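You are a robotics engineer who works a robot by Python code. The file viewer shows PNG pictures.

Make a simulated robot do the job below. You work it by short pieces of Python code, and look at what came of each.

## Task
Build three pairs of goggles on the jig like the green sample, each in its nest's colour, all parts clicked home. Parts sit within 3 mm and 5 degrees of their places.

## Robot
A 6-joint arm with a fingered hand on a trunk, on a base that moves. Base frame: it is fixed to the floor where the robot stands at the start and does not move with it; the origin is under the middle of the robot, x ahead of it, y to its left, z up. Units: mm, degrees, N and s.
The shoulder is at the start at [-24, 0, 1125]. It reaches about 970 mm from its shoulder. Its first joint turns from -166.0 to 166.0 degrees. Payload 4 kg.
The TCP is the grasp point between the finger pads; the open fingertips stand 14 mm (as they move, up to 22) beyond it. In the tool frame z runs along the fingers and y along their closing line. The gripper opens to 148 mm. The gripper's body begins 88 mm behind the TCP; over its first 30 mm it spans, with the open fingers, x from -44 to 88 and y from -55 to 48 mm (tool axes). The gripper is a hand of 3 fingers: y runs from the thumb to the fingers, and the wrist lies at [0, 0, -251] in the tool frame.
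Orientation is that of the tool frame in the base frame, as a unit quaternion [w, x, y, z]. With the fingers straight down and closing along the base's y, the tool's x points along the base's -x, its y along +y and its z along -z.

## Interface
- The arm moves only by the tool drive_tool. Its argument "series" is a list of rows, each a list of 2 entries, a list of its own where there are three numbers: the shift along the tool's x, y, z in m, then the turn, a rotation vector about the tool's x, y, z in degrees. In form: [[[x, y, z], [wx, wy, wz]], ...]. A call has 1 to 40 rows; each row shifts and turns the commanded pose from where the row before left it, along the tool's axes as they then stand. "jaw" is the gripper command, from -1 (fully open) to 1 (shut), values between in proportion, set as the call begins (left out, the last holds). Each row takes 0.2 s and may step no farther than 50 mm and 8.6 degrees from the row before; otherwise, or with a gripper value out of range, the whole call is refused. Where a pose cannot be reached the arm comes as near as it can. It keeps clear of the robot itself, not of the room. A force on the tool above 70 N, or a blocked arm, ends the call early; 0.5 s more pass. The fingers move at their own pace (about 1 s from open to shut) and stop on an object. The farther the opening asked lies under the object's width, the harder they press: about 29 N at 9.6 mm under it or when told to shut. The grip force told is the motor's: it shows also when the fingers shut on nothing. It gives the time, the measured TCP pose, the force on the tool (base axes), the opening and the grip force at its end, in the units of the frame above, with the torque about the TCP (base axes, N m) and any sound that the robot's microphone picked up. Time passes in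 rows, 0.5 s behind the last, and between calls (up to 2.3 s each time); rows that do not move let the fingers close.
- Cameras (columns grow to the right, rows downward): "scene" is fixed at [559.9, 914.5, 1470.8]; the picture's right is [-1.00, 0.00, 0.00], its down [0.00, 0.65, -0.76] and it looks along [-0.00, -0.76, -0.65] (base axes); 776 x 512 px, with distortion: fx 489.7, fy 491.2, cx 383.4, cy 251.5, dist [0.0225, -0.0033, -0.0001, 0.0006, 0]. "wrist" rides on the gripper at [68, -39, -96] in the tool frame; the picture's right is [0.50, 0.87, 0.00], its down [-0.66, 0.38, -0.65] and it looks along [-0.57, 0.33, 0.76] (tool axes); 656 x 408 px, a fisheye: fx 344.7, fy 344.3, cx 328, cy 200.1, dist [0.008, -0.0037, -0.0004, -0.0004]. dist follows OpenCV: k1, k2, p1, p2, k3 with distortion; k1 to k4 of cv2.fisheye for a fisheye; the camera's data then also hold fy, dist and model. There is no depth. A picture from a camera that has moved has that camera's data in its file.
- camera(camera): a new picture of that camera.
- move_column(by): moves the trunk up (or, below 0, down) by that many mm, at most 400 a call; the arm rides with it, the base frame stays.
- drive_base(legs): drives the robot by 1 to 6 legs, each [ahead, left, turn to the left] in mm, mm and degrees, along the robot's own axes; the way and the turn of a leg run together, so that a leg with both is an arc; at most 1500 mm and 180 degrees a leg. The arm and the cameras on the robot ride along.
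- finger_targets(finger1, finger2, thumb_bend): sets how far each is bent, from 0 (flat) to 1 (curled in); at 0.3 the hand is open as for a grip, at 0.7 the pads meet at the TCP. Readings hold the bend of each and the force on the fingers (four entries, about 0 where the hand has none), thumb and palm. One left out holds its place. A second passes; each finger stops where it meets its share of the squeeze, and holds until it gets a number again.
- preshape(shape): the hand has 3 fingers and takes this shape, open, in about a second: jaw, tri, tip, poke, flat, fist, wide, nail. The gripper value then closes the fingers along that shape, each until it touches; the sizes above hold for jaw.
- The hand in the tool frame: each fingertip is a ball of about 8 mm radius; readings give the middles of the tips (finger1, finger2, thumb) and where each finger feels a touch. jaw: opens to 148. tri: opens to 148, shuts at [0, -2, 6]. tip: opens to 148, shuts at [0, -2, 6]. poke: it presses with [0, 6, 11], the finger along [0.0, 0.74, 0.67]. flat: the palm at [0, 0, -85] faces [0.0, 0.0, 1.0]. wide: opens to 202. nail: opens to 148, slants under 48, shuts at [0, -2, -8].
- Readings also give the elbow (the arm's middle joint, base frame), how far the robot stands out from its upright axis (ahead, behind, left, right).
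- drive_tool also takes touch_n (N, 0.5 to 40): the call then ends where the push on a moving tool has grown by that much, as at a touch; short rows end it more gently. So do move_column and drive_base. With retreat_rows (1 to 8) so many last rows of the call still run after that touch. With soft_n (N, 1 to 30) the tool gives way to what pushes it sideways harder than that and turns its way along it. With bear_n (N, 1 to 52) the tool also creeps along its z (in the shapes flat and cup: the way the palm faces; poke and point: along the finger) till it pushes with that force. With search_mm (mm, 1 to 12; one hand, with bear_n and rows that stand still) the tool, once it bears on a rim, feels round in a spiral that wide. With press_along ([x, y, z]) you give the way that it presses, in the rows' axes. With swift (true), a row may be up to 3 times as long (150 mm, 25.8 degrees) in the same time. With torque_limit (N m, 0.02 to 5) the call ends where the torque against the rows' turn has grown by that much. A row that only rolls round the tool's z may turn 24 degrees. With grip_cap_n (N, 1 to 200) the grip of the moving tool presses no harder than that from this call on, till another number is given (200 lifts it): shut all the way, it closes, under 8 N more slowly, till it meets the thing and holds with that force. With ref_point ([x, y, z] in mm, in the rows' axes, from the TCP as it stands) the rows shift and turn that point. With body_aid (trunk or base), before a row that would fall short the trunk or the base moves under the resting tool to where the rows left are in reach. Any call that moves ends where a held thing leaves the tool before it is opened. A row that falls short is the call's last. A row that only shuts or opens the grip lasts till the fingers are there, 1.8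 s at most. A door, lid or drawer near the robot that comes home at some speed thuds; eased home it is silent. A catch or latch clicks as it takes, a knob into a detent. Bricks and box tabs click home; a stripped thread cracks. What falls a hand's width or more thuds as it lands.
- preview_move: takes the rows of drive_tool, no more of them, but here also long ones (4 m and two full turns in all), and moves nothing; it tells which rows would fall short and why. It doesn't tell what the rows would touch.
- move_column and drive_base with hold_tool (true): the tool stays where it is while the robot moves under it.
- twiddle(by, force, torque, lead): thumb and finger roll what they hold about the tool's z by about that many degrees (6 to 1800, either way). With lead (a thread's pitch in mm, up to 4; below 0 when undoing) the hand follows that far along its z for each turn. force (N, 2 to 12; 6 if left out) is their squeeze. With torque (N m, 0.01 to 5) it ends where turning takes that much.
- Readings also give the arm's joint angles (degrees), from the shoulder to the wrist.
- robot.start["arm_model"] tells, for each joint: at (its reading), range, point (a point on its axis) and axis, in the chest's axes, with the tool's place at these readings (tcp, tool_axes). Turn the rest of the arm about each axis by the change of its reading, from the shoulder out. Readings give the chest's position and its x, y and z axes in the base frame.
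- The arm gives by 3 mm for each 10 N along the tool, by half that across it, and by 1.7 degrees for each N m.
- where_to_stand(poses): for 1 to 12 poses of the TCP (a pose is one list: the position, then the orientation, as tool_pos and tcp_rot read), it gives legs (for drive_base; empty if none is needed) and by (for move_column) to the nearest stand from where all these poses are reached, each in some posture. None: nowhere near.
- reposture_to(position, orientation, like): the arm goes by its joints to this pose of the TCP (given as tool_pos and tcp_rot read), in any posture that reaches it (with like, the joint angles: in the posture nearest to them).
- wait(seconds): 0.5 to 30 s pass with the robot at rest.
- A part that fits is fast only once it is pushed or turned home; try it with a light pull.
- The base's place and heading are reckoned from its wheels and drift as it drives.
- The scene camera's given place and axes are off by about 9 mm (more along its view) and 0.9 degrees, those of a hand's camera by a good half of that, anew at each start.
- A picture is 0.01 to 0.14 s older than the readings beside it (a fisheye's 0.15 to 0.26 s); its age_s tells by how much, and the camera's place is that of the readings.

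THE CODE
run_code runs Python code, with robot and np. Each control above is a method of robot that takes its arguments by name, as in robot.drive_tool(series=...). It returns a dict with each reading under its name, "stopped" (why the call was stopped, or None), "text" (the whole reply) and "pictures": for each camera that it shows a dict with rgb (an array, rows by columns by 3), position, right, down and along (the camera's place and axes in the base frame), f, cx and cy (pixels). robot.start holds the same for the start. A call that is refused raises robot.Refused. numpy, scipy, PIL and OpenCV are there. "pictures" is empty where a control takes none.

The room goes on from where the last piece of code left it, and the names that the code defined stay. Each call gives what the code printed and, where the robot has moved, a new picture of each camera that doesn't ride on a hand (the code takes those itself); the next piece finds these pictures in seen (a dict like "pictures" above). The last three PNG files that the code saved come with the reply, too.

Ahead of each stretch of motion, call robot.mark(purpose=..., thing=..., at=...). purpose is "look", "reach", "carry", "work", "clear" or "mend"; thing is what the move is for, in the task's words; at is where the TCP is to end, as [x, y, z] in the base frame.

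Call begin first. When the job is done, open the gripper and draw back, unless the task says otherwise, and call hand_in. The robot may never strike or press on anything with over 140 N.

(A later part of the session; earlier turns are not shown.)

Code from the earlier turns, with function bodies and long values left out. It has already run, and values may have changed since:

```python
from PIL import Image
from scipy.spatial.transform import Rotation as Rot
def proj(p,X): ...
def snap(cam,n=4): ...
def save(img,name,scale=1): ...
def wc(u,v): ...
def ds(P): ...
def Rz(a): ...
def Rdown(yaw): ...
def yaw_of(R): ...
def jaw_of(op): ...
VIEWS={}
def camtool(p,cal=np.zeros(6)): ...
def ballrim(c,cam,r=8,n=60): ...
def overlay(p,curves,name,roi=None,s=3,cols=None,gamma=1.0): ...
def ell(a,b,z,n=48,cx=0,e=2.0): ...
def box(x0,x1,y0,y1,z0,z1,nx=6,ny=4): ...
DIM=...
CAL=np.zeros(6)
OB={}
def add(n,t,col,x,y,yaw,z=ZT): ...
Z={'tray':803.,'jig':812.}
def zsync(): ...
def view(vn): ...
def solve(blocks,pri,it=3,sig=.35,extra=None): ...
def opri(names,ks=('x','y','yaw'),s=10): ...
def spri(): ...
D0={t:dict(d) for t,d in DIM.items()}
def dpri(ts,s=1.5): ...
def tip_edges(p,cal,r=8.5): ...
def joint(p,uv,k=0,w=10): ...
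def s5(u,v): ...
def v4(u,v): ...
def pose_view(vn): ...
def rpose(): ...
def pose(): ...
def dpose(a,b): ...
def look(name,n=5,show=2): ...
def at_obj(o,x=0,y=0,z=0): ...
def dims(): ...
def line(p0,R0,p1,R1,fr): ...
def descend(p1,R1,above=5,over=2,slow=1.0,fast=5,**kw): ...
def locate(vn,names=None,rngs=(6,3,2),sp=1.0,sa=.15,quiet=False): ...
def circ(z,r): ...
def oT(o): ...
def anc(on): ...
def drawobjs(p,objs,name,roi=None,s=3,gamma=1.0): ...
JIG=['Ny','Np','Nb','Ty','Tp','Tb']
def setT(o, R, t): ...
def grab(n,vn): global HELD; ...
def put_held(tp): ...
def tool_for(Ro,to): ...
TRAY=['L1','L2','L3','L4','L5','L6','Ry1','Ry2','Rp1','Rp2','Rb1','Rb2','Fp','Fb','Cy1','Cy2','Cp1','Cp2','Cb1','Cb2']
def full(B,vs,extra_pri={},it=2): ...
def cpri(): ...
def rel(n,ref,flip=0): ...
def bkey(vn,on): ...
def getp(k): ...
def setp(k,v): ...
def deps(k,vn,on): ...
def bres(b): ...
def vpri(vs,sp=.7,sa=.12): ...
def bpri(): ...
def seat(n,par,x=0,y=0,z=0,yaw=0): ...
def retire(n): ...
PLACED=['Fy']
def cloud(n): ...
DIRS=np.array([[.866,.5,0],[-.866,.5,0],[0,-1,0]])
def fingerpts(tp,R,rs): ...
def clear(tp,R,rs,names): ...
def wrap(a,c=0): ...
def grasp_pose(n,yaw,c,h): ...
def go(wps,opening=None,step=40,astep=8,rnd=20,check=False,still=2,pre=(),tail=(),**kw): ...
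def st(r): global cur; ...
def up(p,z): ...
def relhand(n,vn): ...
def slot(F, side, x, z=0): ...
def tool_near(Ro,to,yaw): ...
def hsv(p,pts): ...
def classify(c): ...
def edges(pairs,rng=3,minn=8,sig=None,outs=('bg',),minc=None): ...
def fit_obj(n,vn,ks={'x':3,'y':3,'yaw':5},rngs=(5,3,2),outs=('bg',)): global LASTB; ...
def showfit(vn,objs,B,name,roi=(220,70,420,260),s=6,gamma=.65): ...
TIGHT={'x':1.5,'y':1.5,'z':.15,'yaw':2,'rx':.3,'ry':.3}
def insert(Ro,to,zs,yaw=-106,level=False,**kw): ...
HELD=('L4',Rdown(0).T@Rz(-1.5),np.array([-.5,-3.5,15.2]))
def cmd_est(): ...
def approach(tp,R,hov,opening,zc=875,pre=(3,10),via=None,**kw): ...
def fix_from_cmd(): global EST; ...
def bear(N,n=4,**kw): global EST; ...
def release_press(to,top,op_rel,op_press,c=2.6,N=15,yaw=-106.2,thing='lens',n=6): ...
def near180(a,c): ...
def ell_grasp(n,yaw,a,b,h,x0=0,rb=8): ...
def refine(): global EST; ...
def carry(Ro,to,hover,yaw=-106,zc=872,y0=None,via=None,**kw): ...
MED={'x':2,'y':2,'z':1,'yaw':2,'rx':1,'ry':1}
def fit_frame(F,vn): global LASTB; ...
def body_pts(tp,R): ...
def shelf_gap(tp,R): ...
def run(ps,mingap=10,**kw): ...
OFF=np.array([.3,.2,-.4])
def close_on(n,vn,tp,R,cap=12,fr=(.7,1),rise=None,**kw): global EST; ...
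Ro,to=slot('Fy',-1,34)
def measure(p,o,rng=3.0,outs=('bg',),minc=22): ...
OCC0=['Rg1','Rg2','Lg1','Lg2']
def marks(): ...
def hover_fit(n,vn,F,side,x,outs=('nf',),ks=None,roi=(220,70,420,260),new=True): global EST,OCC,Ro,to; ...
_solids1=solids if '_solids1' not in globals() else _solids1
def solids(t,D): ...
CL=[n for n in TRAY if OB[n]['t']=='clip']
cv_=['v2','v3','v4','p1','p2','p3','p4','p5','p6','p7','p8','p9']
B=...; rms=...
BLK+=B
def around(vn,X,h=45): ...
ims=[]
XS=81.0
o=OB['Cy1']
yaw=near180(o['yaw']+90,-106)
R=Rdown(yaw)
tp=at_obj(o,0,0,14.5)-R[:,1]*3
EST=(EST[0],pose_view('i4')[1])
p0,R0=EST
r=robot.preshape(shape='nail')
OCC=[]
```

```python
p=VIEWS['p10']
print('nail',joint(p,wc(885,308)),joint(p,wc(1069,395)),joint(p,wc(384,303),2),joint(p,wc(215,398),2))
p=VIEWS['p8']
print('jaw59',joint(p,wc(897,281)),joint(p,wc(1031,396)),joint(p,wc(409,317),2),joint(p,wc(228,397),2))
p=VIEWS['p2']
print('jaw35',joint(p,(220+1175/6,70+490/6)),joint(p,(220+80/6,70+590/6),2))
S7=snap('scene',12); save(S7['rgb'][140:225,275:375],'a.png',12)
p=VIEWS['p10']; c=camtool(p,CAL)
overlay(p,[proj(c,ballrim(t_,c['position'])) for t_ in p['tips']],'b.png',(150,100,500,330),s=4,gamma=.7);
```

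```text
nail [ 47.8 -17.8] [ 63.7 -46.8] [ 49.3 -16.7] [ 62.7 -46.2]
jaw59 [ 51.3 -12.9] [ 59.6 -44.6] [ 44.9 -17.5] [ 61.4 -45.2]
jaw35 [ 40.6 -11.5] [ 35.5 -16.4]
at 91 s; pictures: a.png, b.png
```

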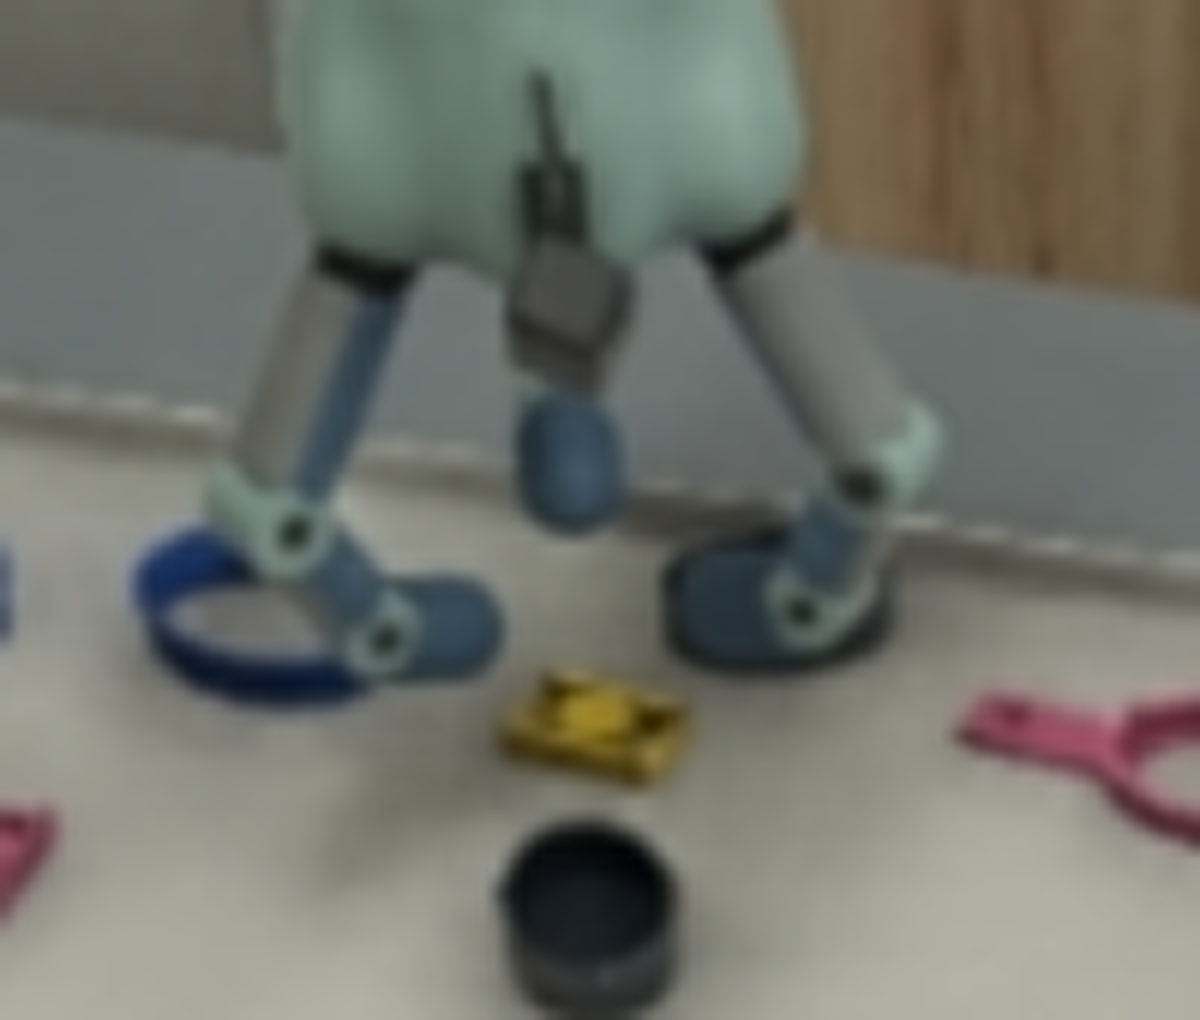

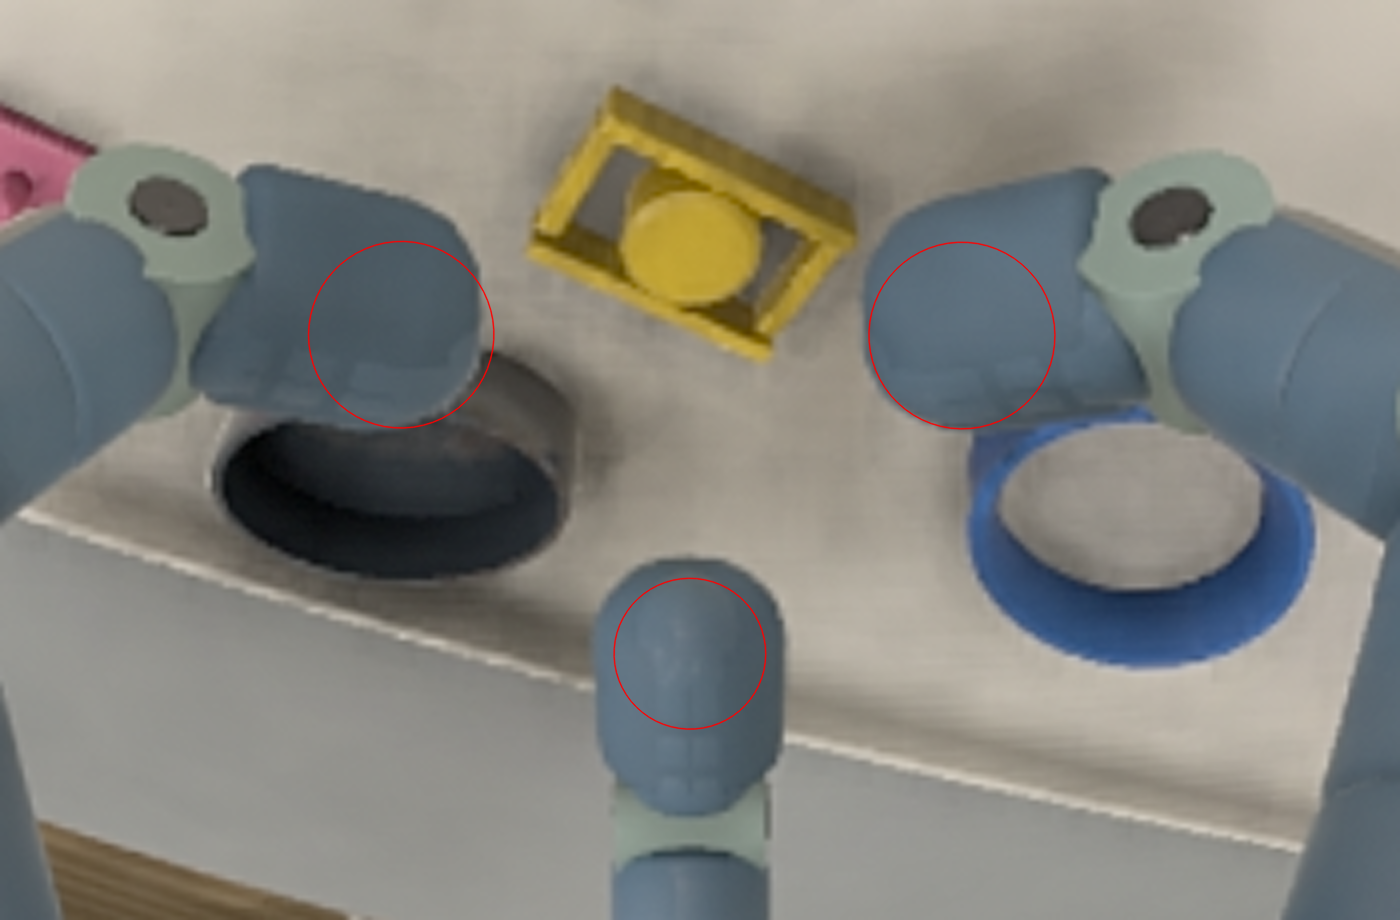

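```python
def fingerpts(tp,R,rs,shape=None):
    shape=shape or cur['shape']; P=[]
    for d,r in zip(DIRS,np.broadcast_to(rs,3)):
        if shape=='nail': a=d*r+[0,0,-7.5]; b=d*(r+20.5)+[0,0,-17]; c=d*(r*.6+46.5)+[0,0,-46]
        else: a=d*r+[0,0,6]; b=d*(r+15)+[0,0,-13]; c=d*(r*.5+41)+[0,0,-45]
        P.append(np.r_[np.linspace(a,b,6),np.linspace(b,c,6)]@R.T+tp)
    return P
BLK+=edges([('p10',n) for n in TRAY],2)
EST=pose_view('p10'); fit_obj('Cy1','p10')
o=OB['Cy1']; yaw=near180(o['yaw']+90,-106); R=Rdown(yaw); tp=at_obj(o,0,0,1.5)-R[:,1]*3
for r_ in (28,25,23): print(r_,clear(tp,R,r_,[m for m in TRAY if m!='Cy1']+['wall']),clear(tp,R,r_,['Cy1']))
Ro,to=slot('Fy',-1,XS,3.1); Rp=Rdown(-16.5)
for r_ in (12,16,20,25): print(r_,clear(to+[0,0,1.5]-Rp[:,1]*3,Rp,r_,['Ry2','Cg2','Rg2']))
```

```text
fit Cy1 41 0.29 {'x': (-0.08, 0.06), 'y': (-0.02, 0.06), 'yaw': (-0.08, 0.31)}
28 [(20.3, 'L5'), (2.9, 'L6'), (23.2, 'Fp')] [(4.6, 'Cy1'), (4.6, 'Cy1'), (6.1, 'Cy1')]
25 [(20.2, 'L5'), (3.0, 'L6'), (23.2, 'L6')] [(2.0, 'Cy1'), (2.0, 'Cy1'), (3.2, 'Cy1')]
23 [(20.3, 'L5'), (2.9, 'L6'), (22.7, 'L6')] [(0.3, 'Cy1'), (0.3, 'Cy1'), (1.3, 'Cy1')]
12 [(6.6, 'Ry2'), (6.6, 'Ry2'), (24.1, 'Ry2')]
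16 [(6.9, 'Ry2'), (6.9, 'Ry2'), (28.0, 'Ry2')]
20 [(7.1, 'Ry2'), (7.1, 'Ry2'), (32.0, 'Ry2')]
25 [(7.5, 'Ry2'), (7.5, 'Ry2'), (36.9, 'Ry2')]
at 91 s; pictures: none, as the robot has not moved
```

```python
robot.mark(purpose='reach',thing='yellow clip',at=list(tp))
go([(tp+[0,0,20],R),(tp+[0,0,9],R)],still=0,rnd=5,tail=(-2.5,-4.5,-6,-7.3,-8.6,-9.8,-11,-12),touch_n=3,step=12)
look('p11'); locate('p11',TRAY); relhand('Cy1','p11'); print(pose_view('p11')[0][2]-Z['tray'])
```

```text
time: 94.0 | tool_pos: [686.6, -26.6, 804.1] | wrist_force: [-0.5, 0.2, 0.5] | opening: 39.7 | finger_force: 0.1 | fingertips: [[24.5, 14.0, -7.3], [-24.6, 14.6, -8.4], [0.3, -27.7, -8.1]] | joint angles: [8.3, 45.0, 0.0, 94.3, 2.0, 33.4, -5.7]
   reading-aim ([-1.53, -1.53, 1.81], [0.03, 0.16, -0.28])
   cam-aim ([-0.78, -2.33, 1.37], [0.01, 0.11, -0.03])
   locate p11 [('L5', 30), ('L6', 48), ('Rb1', 70), ('Rb2', 32), ('Fp', 96), ('Fb', 16), ('Cy1', 27), ('Cy2', 9), ('Cp1', 45)] 0.45 [-0.41  1.8   1.22  0.12  0.   -0.19] est-aim ([-1.19, -0.53, 2.59], [0.13, 0.11, -0.22])
   obj in tool Cy1 [0.93 3.92 1.08] -89.78
1.088176947271677
at 94 s; pictures: scene, p11.png
```

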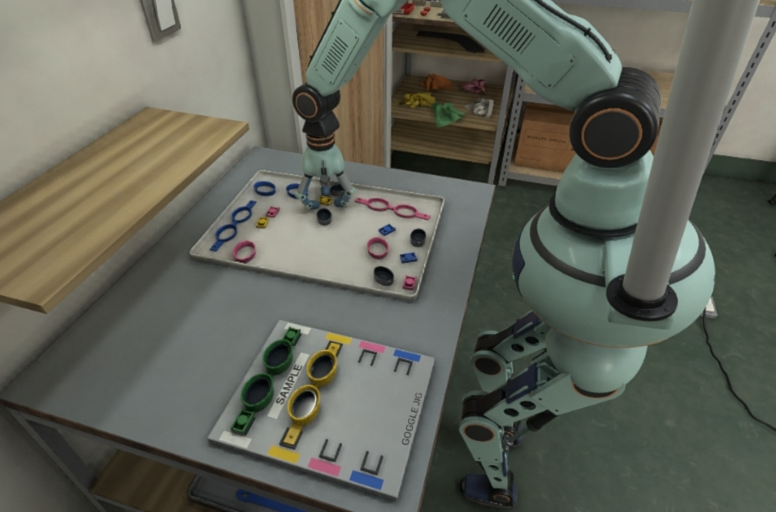

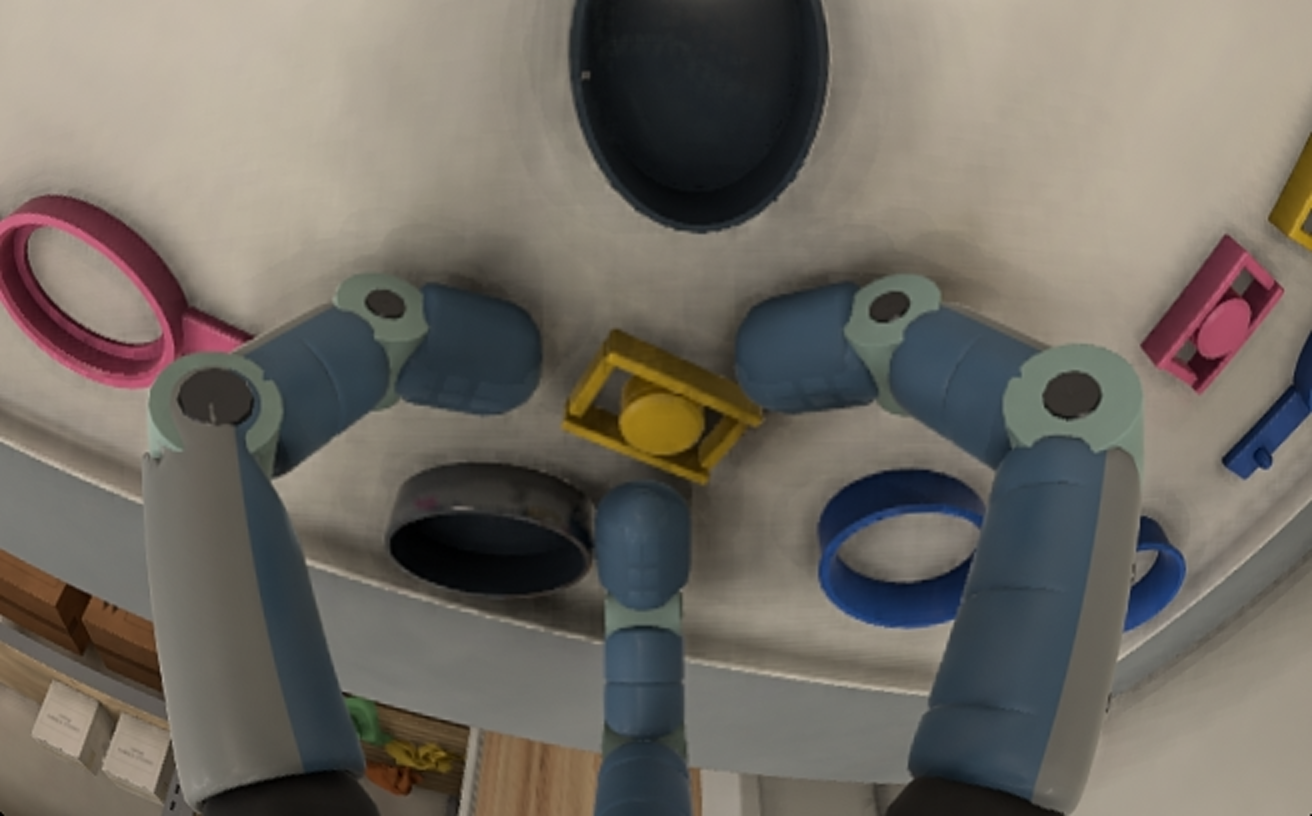

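```python
bear(3,4,jaw=1,grip_cap_n=5)
look('p12',show=0); locate('p12',[m for m in TRAY if m!='Cy1']); retire('Cy1')
Ro_,to_=oT(OB['Cy1']); setT(OB['Cy1'],Ro_,to_)
fit_obj('Cy1','p12',{'x':4,'y':4,'z':1,'yaw':8,'rx':3,'ry':3},rngs=(8,6,4,2,2)); grab('Cy1','p12'); print(OB['Cy1']['z']-Z['tray'])
showfit('p12',['Cy1'],LASTB,'a.png',roi=(230,120,410,280),s=7)
```

```text
time: 96.3 | tool_pos: [686.9, -26.7, 803.6] | wrist_force: [-0.9, 0.9, 3.1] | opening: 23.2 | finger_force: 5.0 | fingertips: [[17.2, 9.7, -8.5], [-17.1, 8.8, -9.3], [0.4, -18.5, -9.3]] | joint angles: [8.3, 45.0, 0.0, 94.3, 2.0, 33.2, -5.6]
   EXTRA {'mean force': [-0.16, 0.22, 3.42], 'touch': [[11.6, 9.7, -3.0], [-9.8, 9.9, -3.3], [-0.1, -13.2, -6.0]]}
   cam-aim ([-0.12, -2.35, 1.9], [0.03, 0.1, -0.08])
   locate p12 [('L5', 30), ('L6', 46), ('Rb1', 51), ('Rb2', 52), ('Fp', 103), ('Fb', 13), ('Cp1', 45)] 0.46 [ 0.55  1.22 -1.1  -0.   -0.08 -0.16] est-aim ([0.43, -1.13, 0.8], [0.03, 0.02, -0.23])
   fit Cy1 16 0.17 {'x': (-1.71, 0.14), 'y': (-0.3, 0.64), 'z': (0.34, 0.69), 'yaw': (-1.34, 0.75), 'rx': (-0.26, 1.11), 'ry': (-0.35, 0.97)}
   in hand Cy1 [ 0.04  2.   -1.09] [-0.28 -0.38 88.9 ]
0.3354806105460284
at 96 s; pictures: scene, a.png
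```

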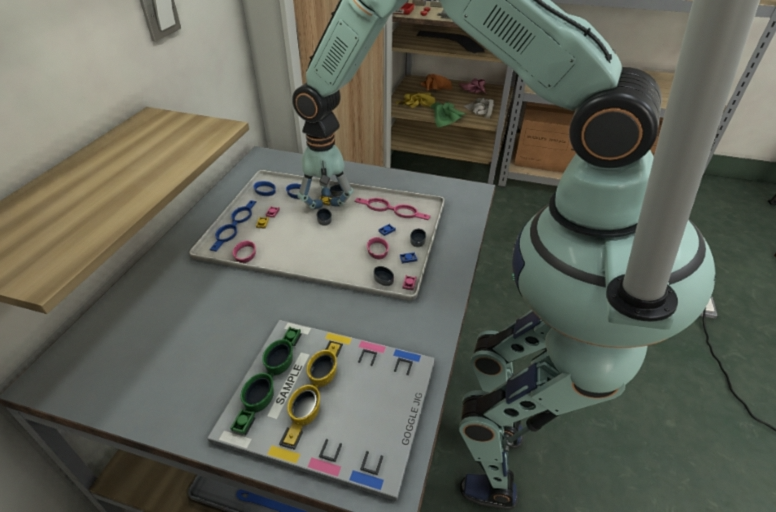

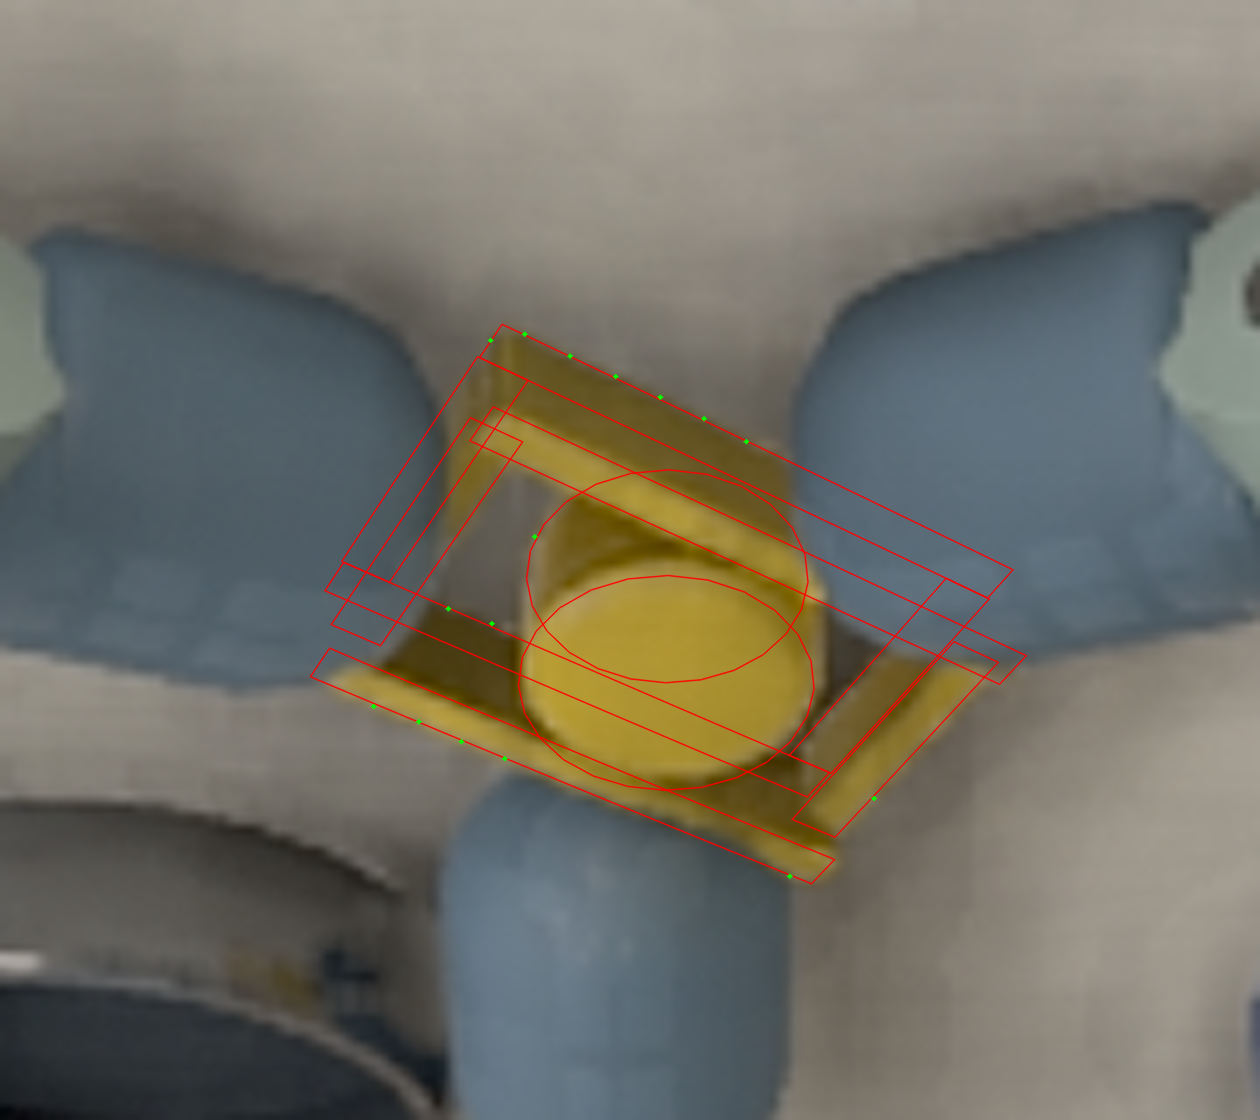

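```python
def carry(Ro,to,hover,yaw=-106,zc=872,y0=None,via=None,pre=(4,),**kw):
    tp,Rp=tool_near(Ro,to,yaw); p0,R0=EST
    a0=wrap(yaw_of(R0),-106) if y0 is None else y0; a1=wrap(yaw_of(Rp),-106)
    if abs(a1-a0)>120 and not via:
        wps=[(up(p0,zc-8),Rz((a1-a0)*.05)@R0),(up((p0+tp)/2,zc),Rdown((a0+a1)/2)),(up(tp,zc),Rz((a0-a1)*.03)@Rp),(tp+[0,0,hover+4],Rp)]
    else: wps=[(up(p0,zc-8),R0)]+(via or [])+[(up(tp,zc),Rp),(tp+[0,0,hover+4],Rp)]
    return go(wps,tail=(-3,-4),pre=pre,**kw)
HELD=(HELD[0],Rdown(0).T@Rz(88.9),HELD[2])
EST=(cmd_est()+OFF+[.3,.5,0],pose_view('p12')[1])
Ro,to=slot('Fy',-1,XS)
robot.mark(purpose='carry',thing='yellow clip',at=list(tool_near(Ro,to+[0,0,3],-16)[0]))
carry(Ro,to,14,yaw=-16,zc=862,pre=(4,12,20))
hover_fit('Cy1','h5','Fy',-1,XS,outs=('bg','dark'),ks={'x':3,'y':3,'z':1.5,'yaw':5,'rx':3,'ry':3},roi=(200,70,450,300))
save(VIEWS['h5']['rgb'],'b.png',2)
```

```text
time: 100.8 | tool_pos: [631.7, 400.8, 824.3] | wrist_force: [-0.1, 0.4, -0.8] | opening: 22.5 | finger_force: 4.7 | fingertips: [[17.2, 9.7, -8.5], [-16.8, 8.5, -6.9], [-0.3, -19.2, -8.2]] | joint angles: [-40.8, 38.6, 0.0, 108.8, -10.9, 27.5, -41.2]
   EXTRA {'mean force': [-0.35, 0.02, -0.57], 'touch': [[10.9, 9.3, -3.6], [-10.5, 10.3, -3.8], [0.0, -13.0, -4.8]]}
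   reading-aim ([-1.49, -1.16, -0.79], [-0.08, 0.24, 0.28])
   cam-aim ([-1.34, -2.37, -0.25], [-0.11, 0.17, 0.23])
   locate h5 [('Ny', 15), ('Np', 116), ('Ty', 23), ('Tp', 34), ('Fg', 21), ('Rg1', 27), ('Rg2', 22), ('Ry2', 26)] 0.4 [-0.48  0.49 -1.    0.09 -0.07 -0.01] est-aim ([-1.82, -1.88, -1.26], [-0.02, 0.1, 0.23])
   fit Cy1 27 0.55 {'x': (-0.35, 0.61), 'y': (0.92, 0.16), 'z': (-0.5, 0.66), 'yaw': (0.8, 0.53), 'rx': (-1.05, 1.22), 'ry': (-0.12, 0.62)}
   in hand Cy1 [ 0.63  2.79 -0.59] [-1.05 -0.12 89.7 ]
   rel Cy1 [-1.54  1.81 12.24] [-0.96 -0.08  1.03]
at 101 s; pictures: scene, a.png, b.png
```

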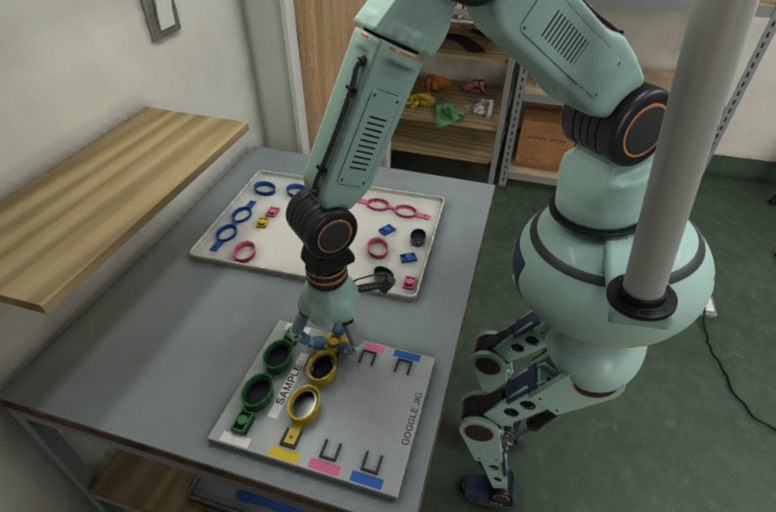

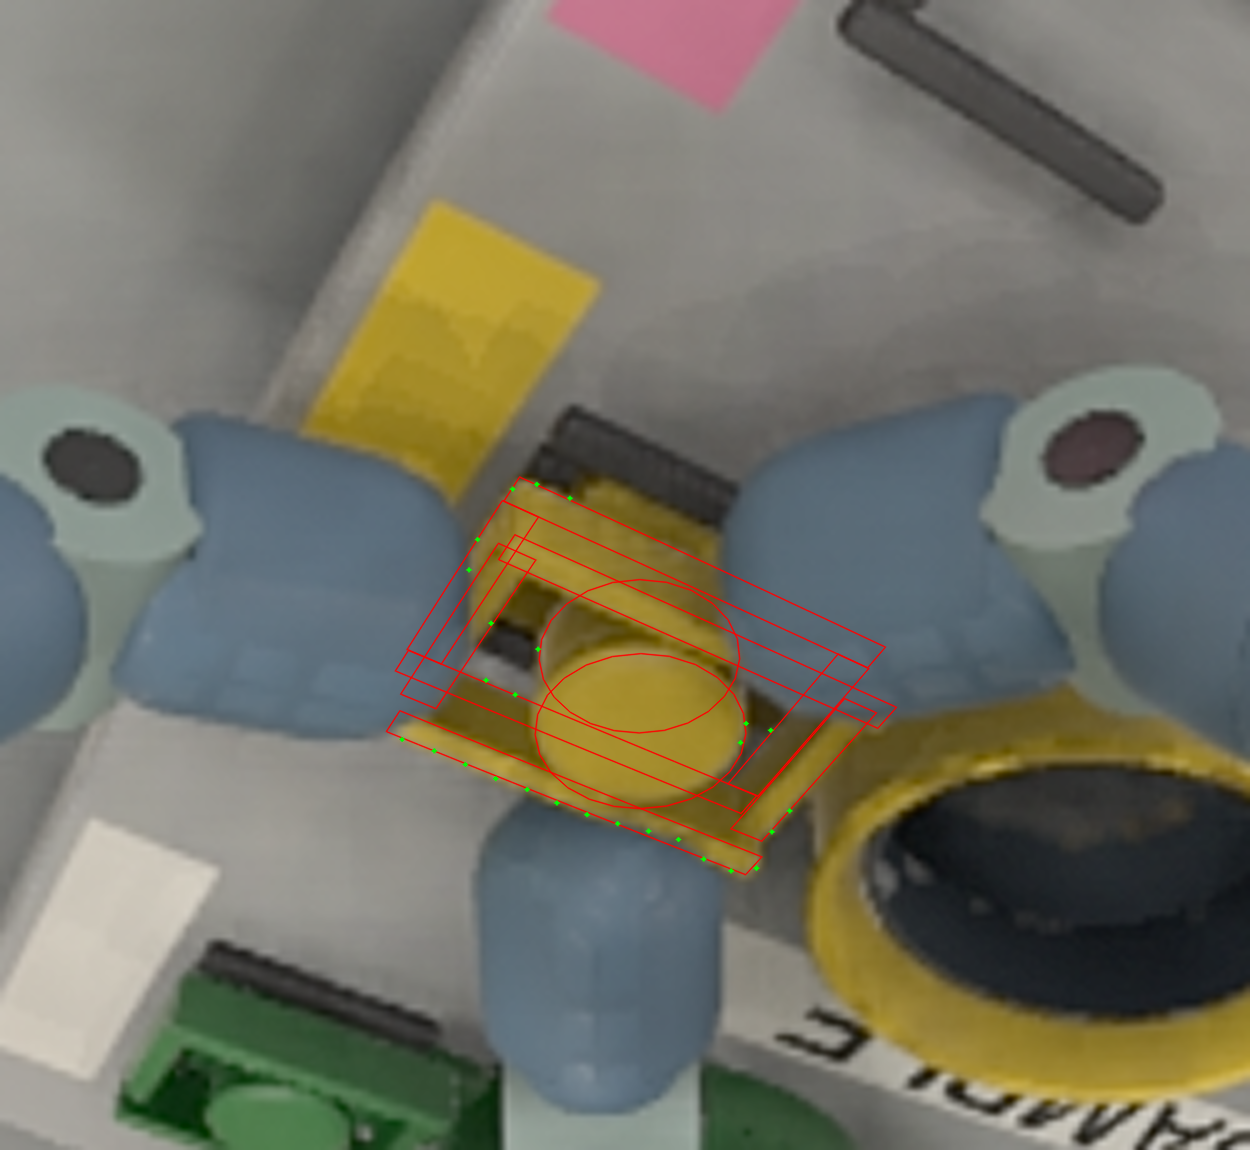

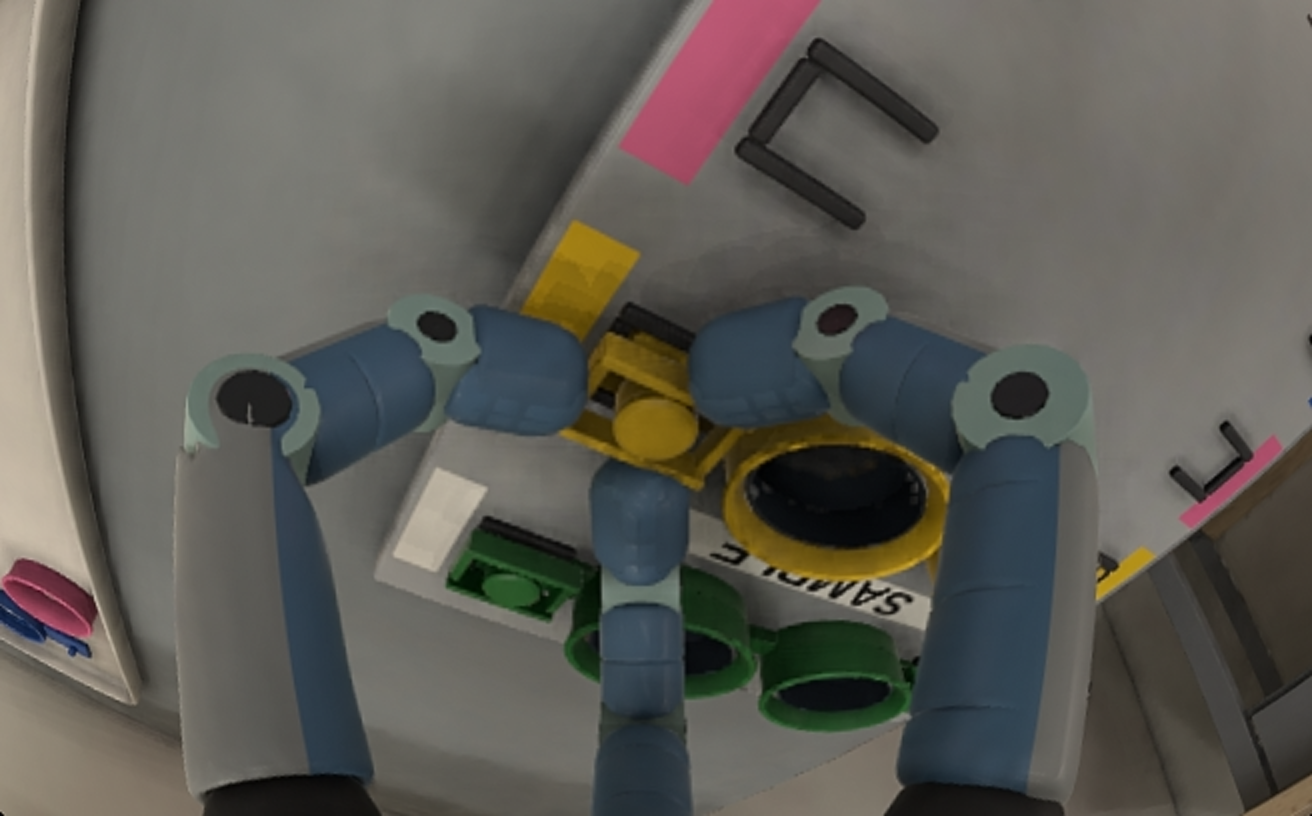

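```python
ims=[]
for v,F,s in [('v4','Fy_0',-1),('v3','Fy_0',1),('h3','Fy',1),('h2','Fy',1),('k1','Fy',-1),('j1','Fy',-1),('p10','Fp',1)]:
    OB['st']=dict(t='stud',col='yellow',x=XS*s,y=0,z=3.1,yaw=0,par=F)
    roi=around(v,at_obj(OB['st'],0,0,2),15); ims.append(np.vstack([drawobjs(view(v),['st'],None,roi,8,.7),drawobjs(view(v),[],None,roi,8,.7)]))
Image.fromarray(np.hstack(ims)).save('b.png')
def fit_frame(F,vn):
    global LASTB
    pri={('o',F,'x'):(0,.2),('o',F,'y'):(0,.2),('o',F,'yaw'):(0,.15)}
    B=edges([(vn,F)]+[(vn,m) for m in PLACED if OB[m].get('par')==F and OB[m]['t']=='ring'],2,sig=.7); LASTB=B
    if B: solve(B,pri,2); print('   frame',[len(b[2]) for b in B],[round(float(OB[F][k]),2) for k in('x','y','yaw')])
HELD=(HELD[0],Rdown(0).T@Rz(89.5),np.array([.2,2.8,-.4]))
hover_fit('Cy1','h5','Fy',-1,XS,outs=('bg','dark'),ks={'x':1,'y':1,'z':.2,'yaw':3,'rx':1,'ry':1},roi=(200,70,450,300),new=False)
drawobjs(view('h5'),['Fy','Ry2','Ny'],'a.png',(240,120,490,300),6,.7);
```

```text
locate h5 [('Ny', 14), ('Np', 116), ('Ty', 24), ('Tp', 34), ('Fg', 21), ('Rg1', 28), ('Rg2', 23), ('Ry2', 25)] 0.41 [-0.47  0.5  -0.99  0.08 -0.07 -0.  ] est-aim ([-1.82, -1.87, -1.24], [-0.02, 0.1, 0.23])
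   frame [25] [0.17, -0.03, -0.0]
   fit Cy1 27 0.5 {'x': (-0.22, 0.19), 'y': (0.18, 0.08), 'z': (0.03, 0.19), 'yaw': (0.11, 0.45), 'rx': (-0.74, 0.65), 'ry': (-0.2, 0.47)}
   in hand Cy1 [ 0.45  2.91 -0.43] [-0.74 -0.2  89.62]
   rel Cy1 [-1.59  1.6  12.09] [-0.65 -0.15  0.87]
at 101 s; pictures: b.png, a.png
```

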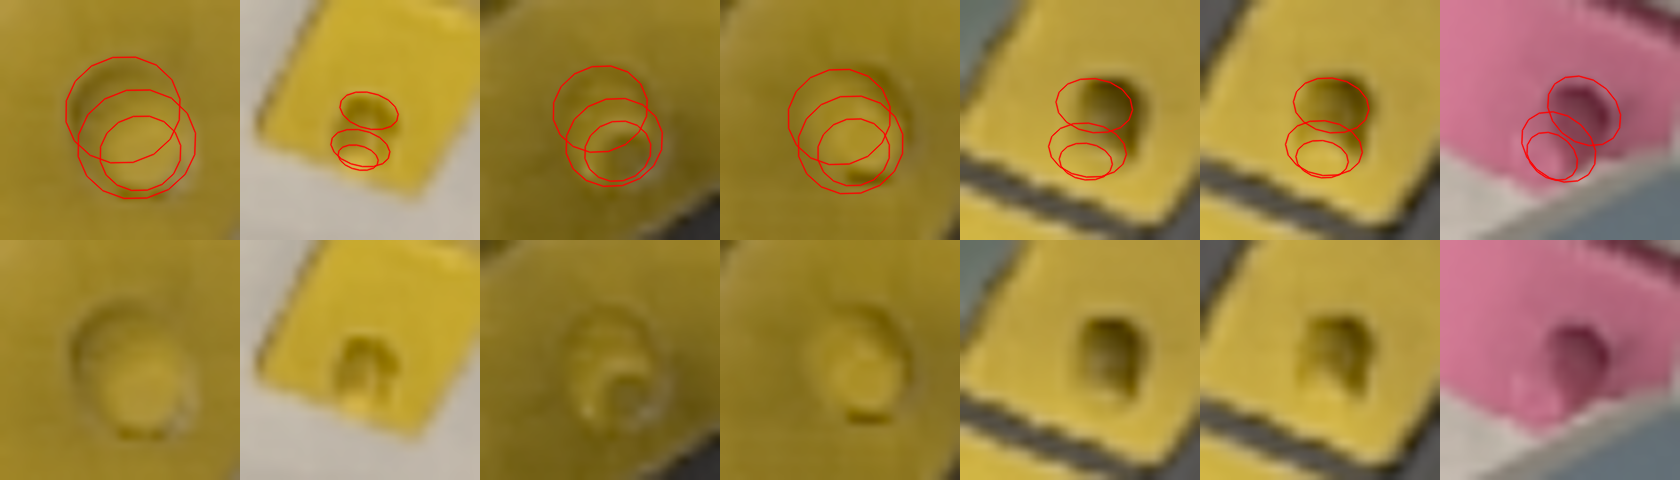

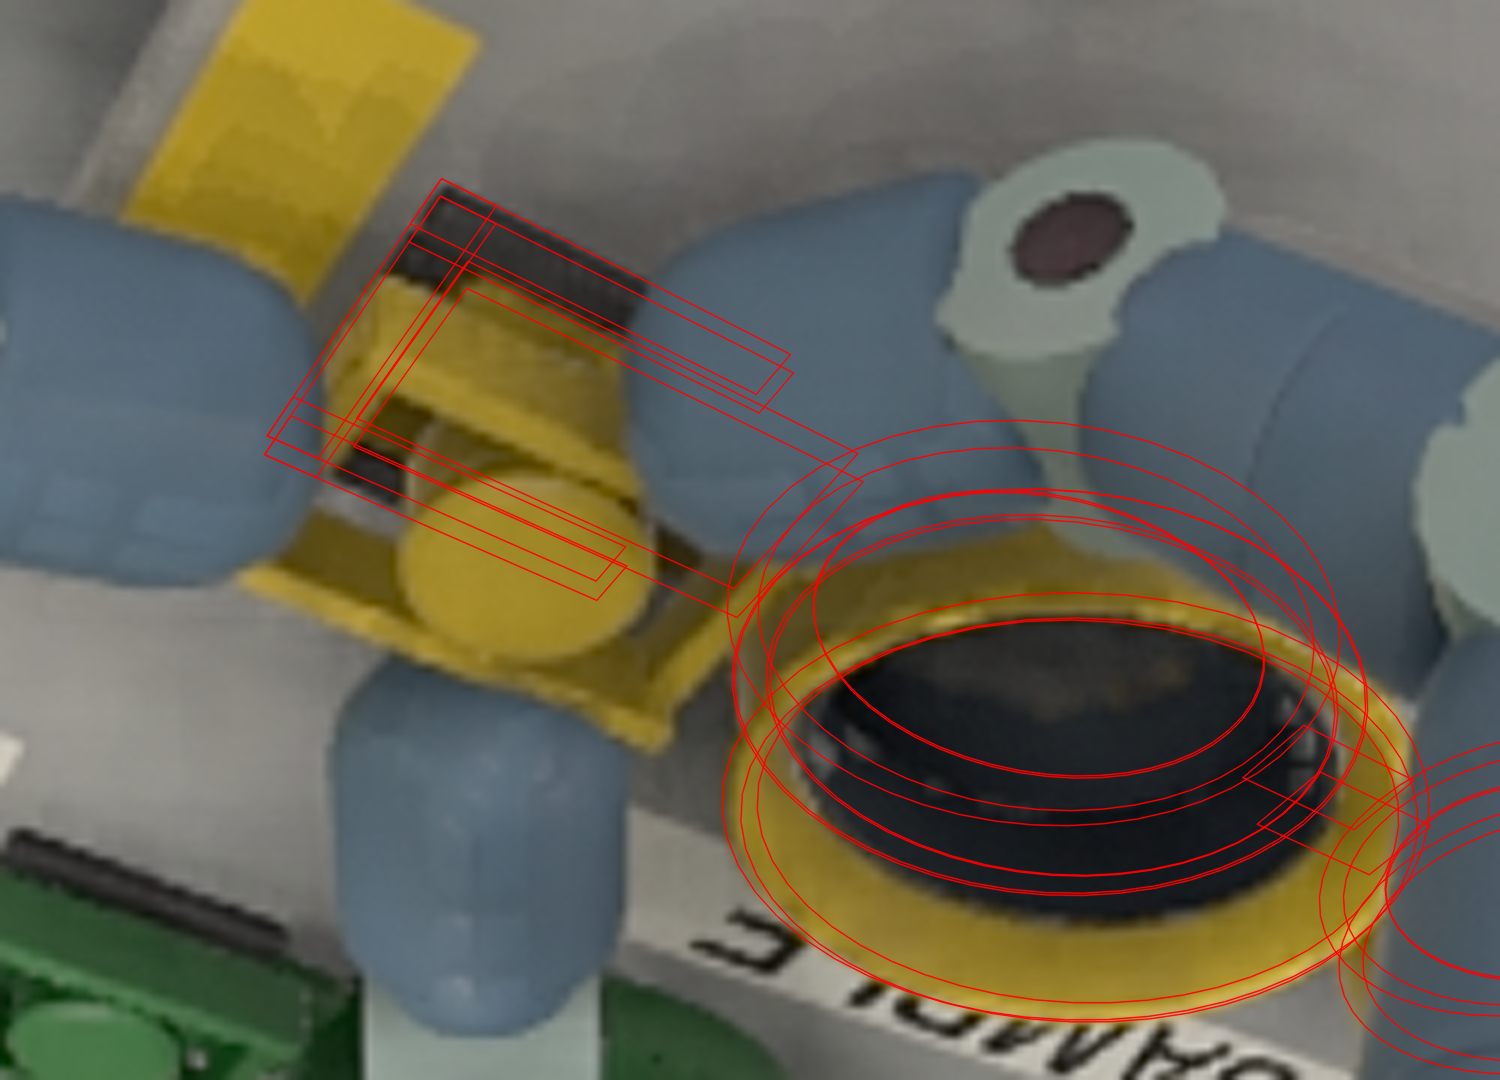

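```python
CLK={'x':1,'y':1,'z':.5,'yaw':3,'rx':1.5,'ry':1.5}
insert(Ro,to,(11.3,10.2,9,7.8,6.6,5.4,4.2,3.1,2.2,2.2,2.2),yaw=-16,touch_n=6)
hover_fit('Cy1','i5','Fy',-1,XS,outs=('bg','dark'),ks=CLK,roi=(200,70,450,300))
```

```text
time: 103.2 | tool_pos: [634.3, 401.5, 815.8] | wrist_force: [0.8, -0.3, 0.9] | opening: 23.3 | finger_force: 5.0 | fingertips: [[17.2, 9.7, -8.5], [-16.6, 9.1, -9.7], [-0.6, -19.3, -8.6]] | joint angles: [-40.7, 39.9, 0.0, 108.1, -11.1, 26.8, -40.0]
   EXTRA {'mean force': [-0.55, 0.16, 2.68], 'touch': [[11.2, 9.7, -3.6], [-10.4, 10.1, -3.1], [0.4, -13.3, -5.3]], 'heard': 'snap'}
   reading-aim ([0.99, 0.34, 1.85], [-0.1, 0.13, -0.12])
   cam-aim ([0.66, 0.05, 1.75], [-0.09, 0.13, -0.18])
   locate i5 [('Ny', 14), ('Np', 110), ('Ty', 23), ('Tp', 25), ('Fg', 24), ('Rg1', 24), ('Rg2', 23), ('Ry2', 16)] 0.46 [-0.68  0.2  -0.52  0.09 -0.05  0.04] est-aim ([-0.02, 0.26, 1.23], [0.0, 0.08, -0.14])
   frame [17] [0.38, -0.11, 0.0]
   fit Cy1 27 0.51 {'x': (0.32, 0.36), 'y': (0.11, 0.11), 'z': (0.18, 0.38), 'yaw': (0.43, 0.5), 'rx': (-0.53, 0.88), 'ry': (0.19, 0.53)}
   in hand Cy1 [ 0.18  3.11 -0.62] [-1.270e+00 -1.000e-02  9.004e+01]
   rel Cy1 [ 0.23 -0.1   3.61] [-1.2   0.01  0.29]
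at 103 s; pictures: scene, a.png
```

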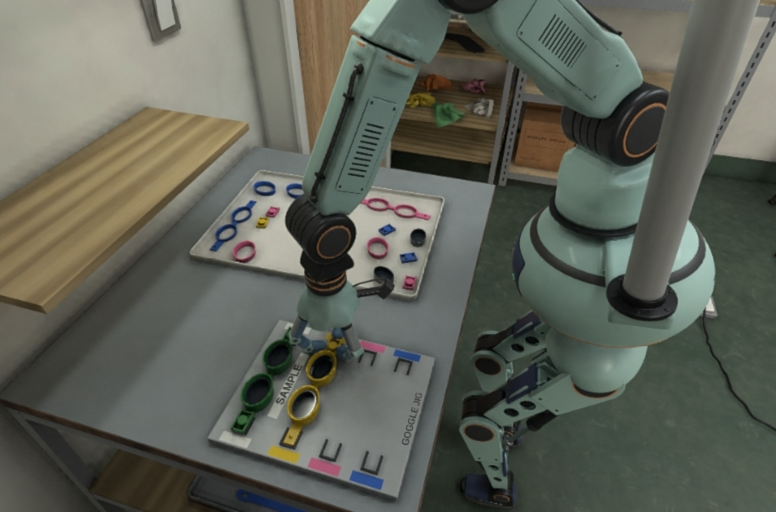

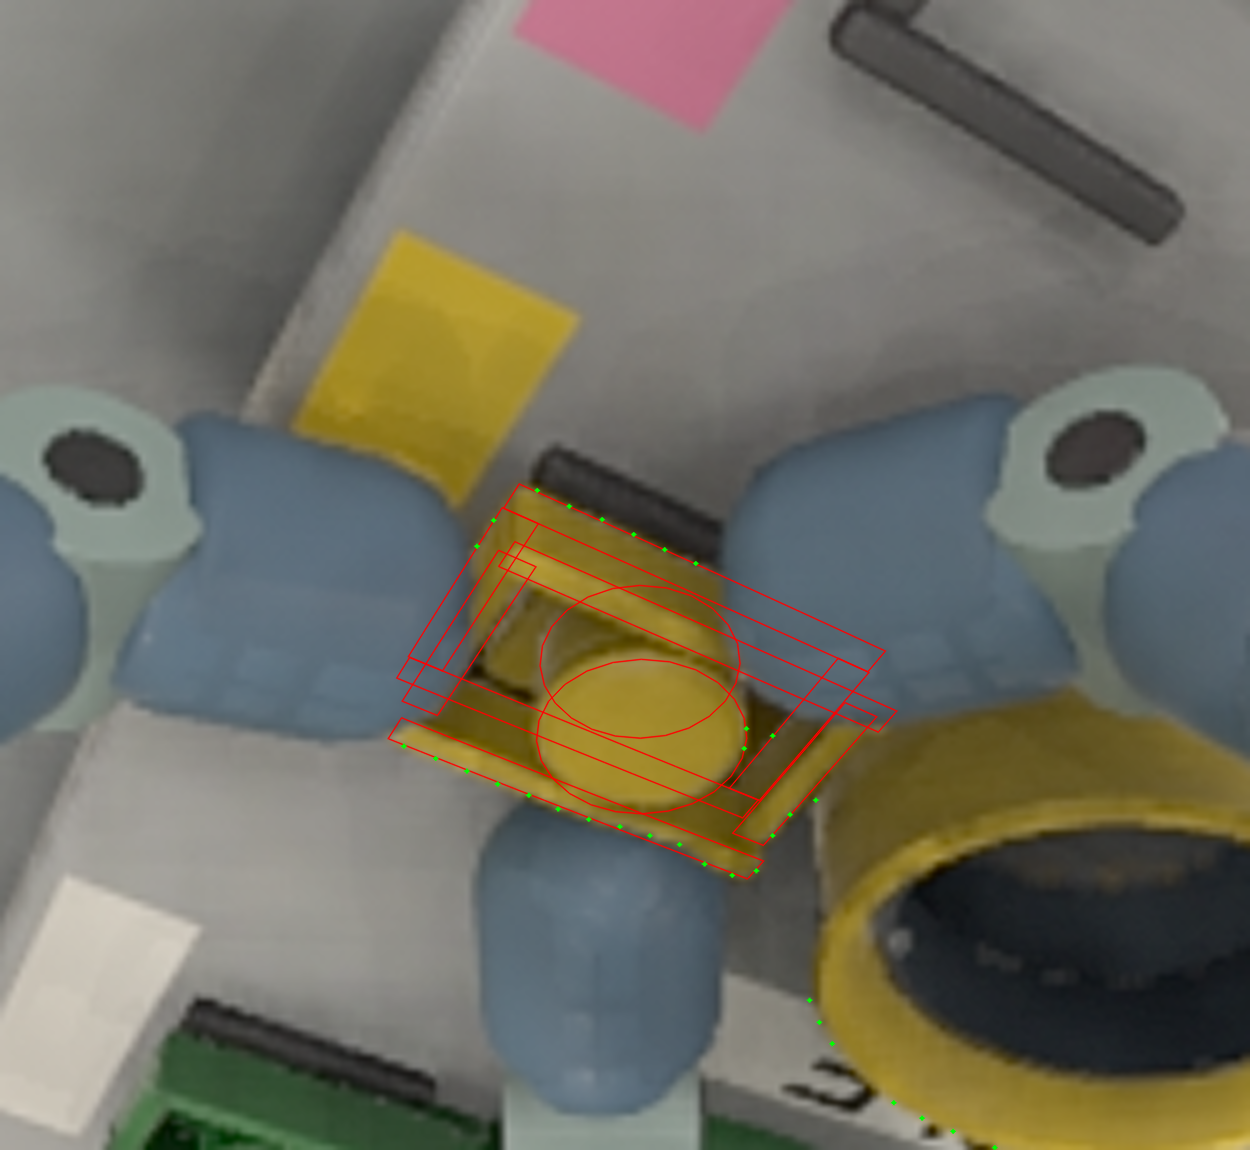

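```python
seat('Cy1','Fy',-XS,0,3.5,0); PLACED.append('Cy1')
def lean(R,deg,az):
    # lean the hand's top toward azimuth az (base frame, degrees)
    ax=np.array([-np.sin(np.radians(az)),np.cos(np.radians(az)),0]); return Rot.from_rotvec(ax*np.radians(deg)).as_matrix()@R
NAILS=np.array([[10.5,9.7,0],[-10.5,9.7,0],[0,-13.2,0]])
def clip_pose(n,yaw,deg,az,off=2.5):
    o=OB[n]; R=lean(Rdown(yaw),deg,az); N=NAILS@R.T
    tp=at_obj(o)-Rdown(yaw)[:,1]*off; m=N[:2].mean(0); tp=tp+np.r_[(Rdown(yaw)@[0,9.7,0]-m)[:2],-N[:,2].min()]
    return tp,R,N[:,2]-N[:,2].min()
o=OB['Cy2']; print(ds(at_obj(o)),o['yaw'])
for yaw in (near180(o['yaw']+90,-190),near180(o['yaw']+90,-10)):
  for deg,az in [(14,-106.7),(15,-100),(15,-93),(15,-115),(17,-125),(18,163)]:
    tp,R,h=clip_pose('Cy2',yaw,deg,az)
    print(round(yaw),deg,az,'gap',round(shelf_gap(tp,R),1),round(shelf_gap(tp+[0,0,15],R),1),'nail h',np.round(h,1),clear(tp,R,25,[m for m in TRAY if m!='Cy2']+['wall']))
```

```text
[461.75592942 316.7738091 ] 87.080299474334
-183 14 -106.7 gap 4.9 5.0 nail h [1.2 0.  6. ] [(-3.2, 'Fb'), (0.8, 'Cp1'), (27.3, 'Rp2')]
-183 15 -100 gap 8.5 8.6 nail h [0.7 0.  6.2] [(-4.6, 'Fb'), (0.5, 'Cp1'), (28.2, 'Rp2')]
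-183 15 -93 gap 7.5 7.5 nail h [0.  0.  5.9] [(-6.0, 'Fb'), (0.3, 'Cp1'), (28.0, 'Rp2')]
-183 15 -115 gap 7.9 8.0 nail h [2.  0.  6.5] [(-1.6, 'Fb'), (1.1, 'Cp1'), (28.0, 'Rp2')]
-183 17 -125 gap 14.4 14.2 nail h [3.3 0.  7.3] [(0.7, 'Fb'), (1.4, 'Cp1'), (28.9, 'Rp2')]
-183 18 163 gap 17.8 7.4 nail h [6.3 0.  1.4] [(9.7, 'Fb'), (3.6, 'Cp1'), (15.9, 'Rp2')]
-3 14 -106.7 gap 9.2 9.2 nail h [4.8 6.  0. ] [(22.3, 'Cp1'), (14.5, 'Fb'), (-7.9, 'Cp1')]
-3 15 -100 gap 12.7 12.8 nail h [5.5 6.2 0. ] [(22.3, 'Cp1'), (14.1, 'Fb'), (-8.0, 'Cp1')]
-3 15 -93 gap 11.6 11.7 nail h [5.9 5.9 0. ] [(22.3, 'Cp1'), (12.8, 'Fb'), (-8.0, 'Cp1')]
-3 15 -115 gap 12.1 12.2 nail h [4.5 6.5 0. ] [(22.3, 'Cp1'), (15.6, 'Fb'), (-8.0, 'Cp1')]
-3 17 -125 gap 17.7 17.9 nail h [4.  7.3 0. ] [(22.3, 'Cp1'), (16.6, 'Fb'), (-8.2, 'Cp1')]
-3 18 163 gap 16.1 6.3 nail h [0.  6.3 4.9] [(24.0, 'Cp1'), (18.3, 'Fb'), (-3.5, 'Cp1')]
at 103 s; pictures: none, as the robot has not moved
```

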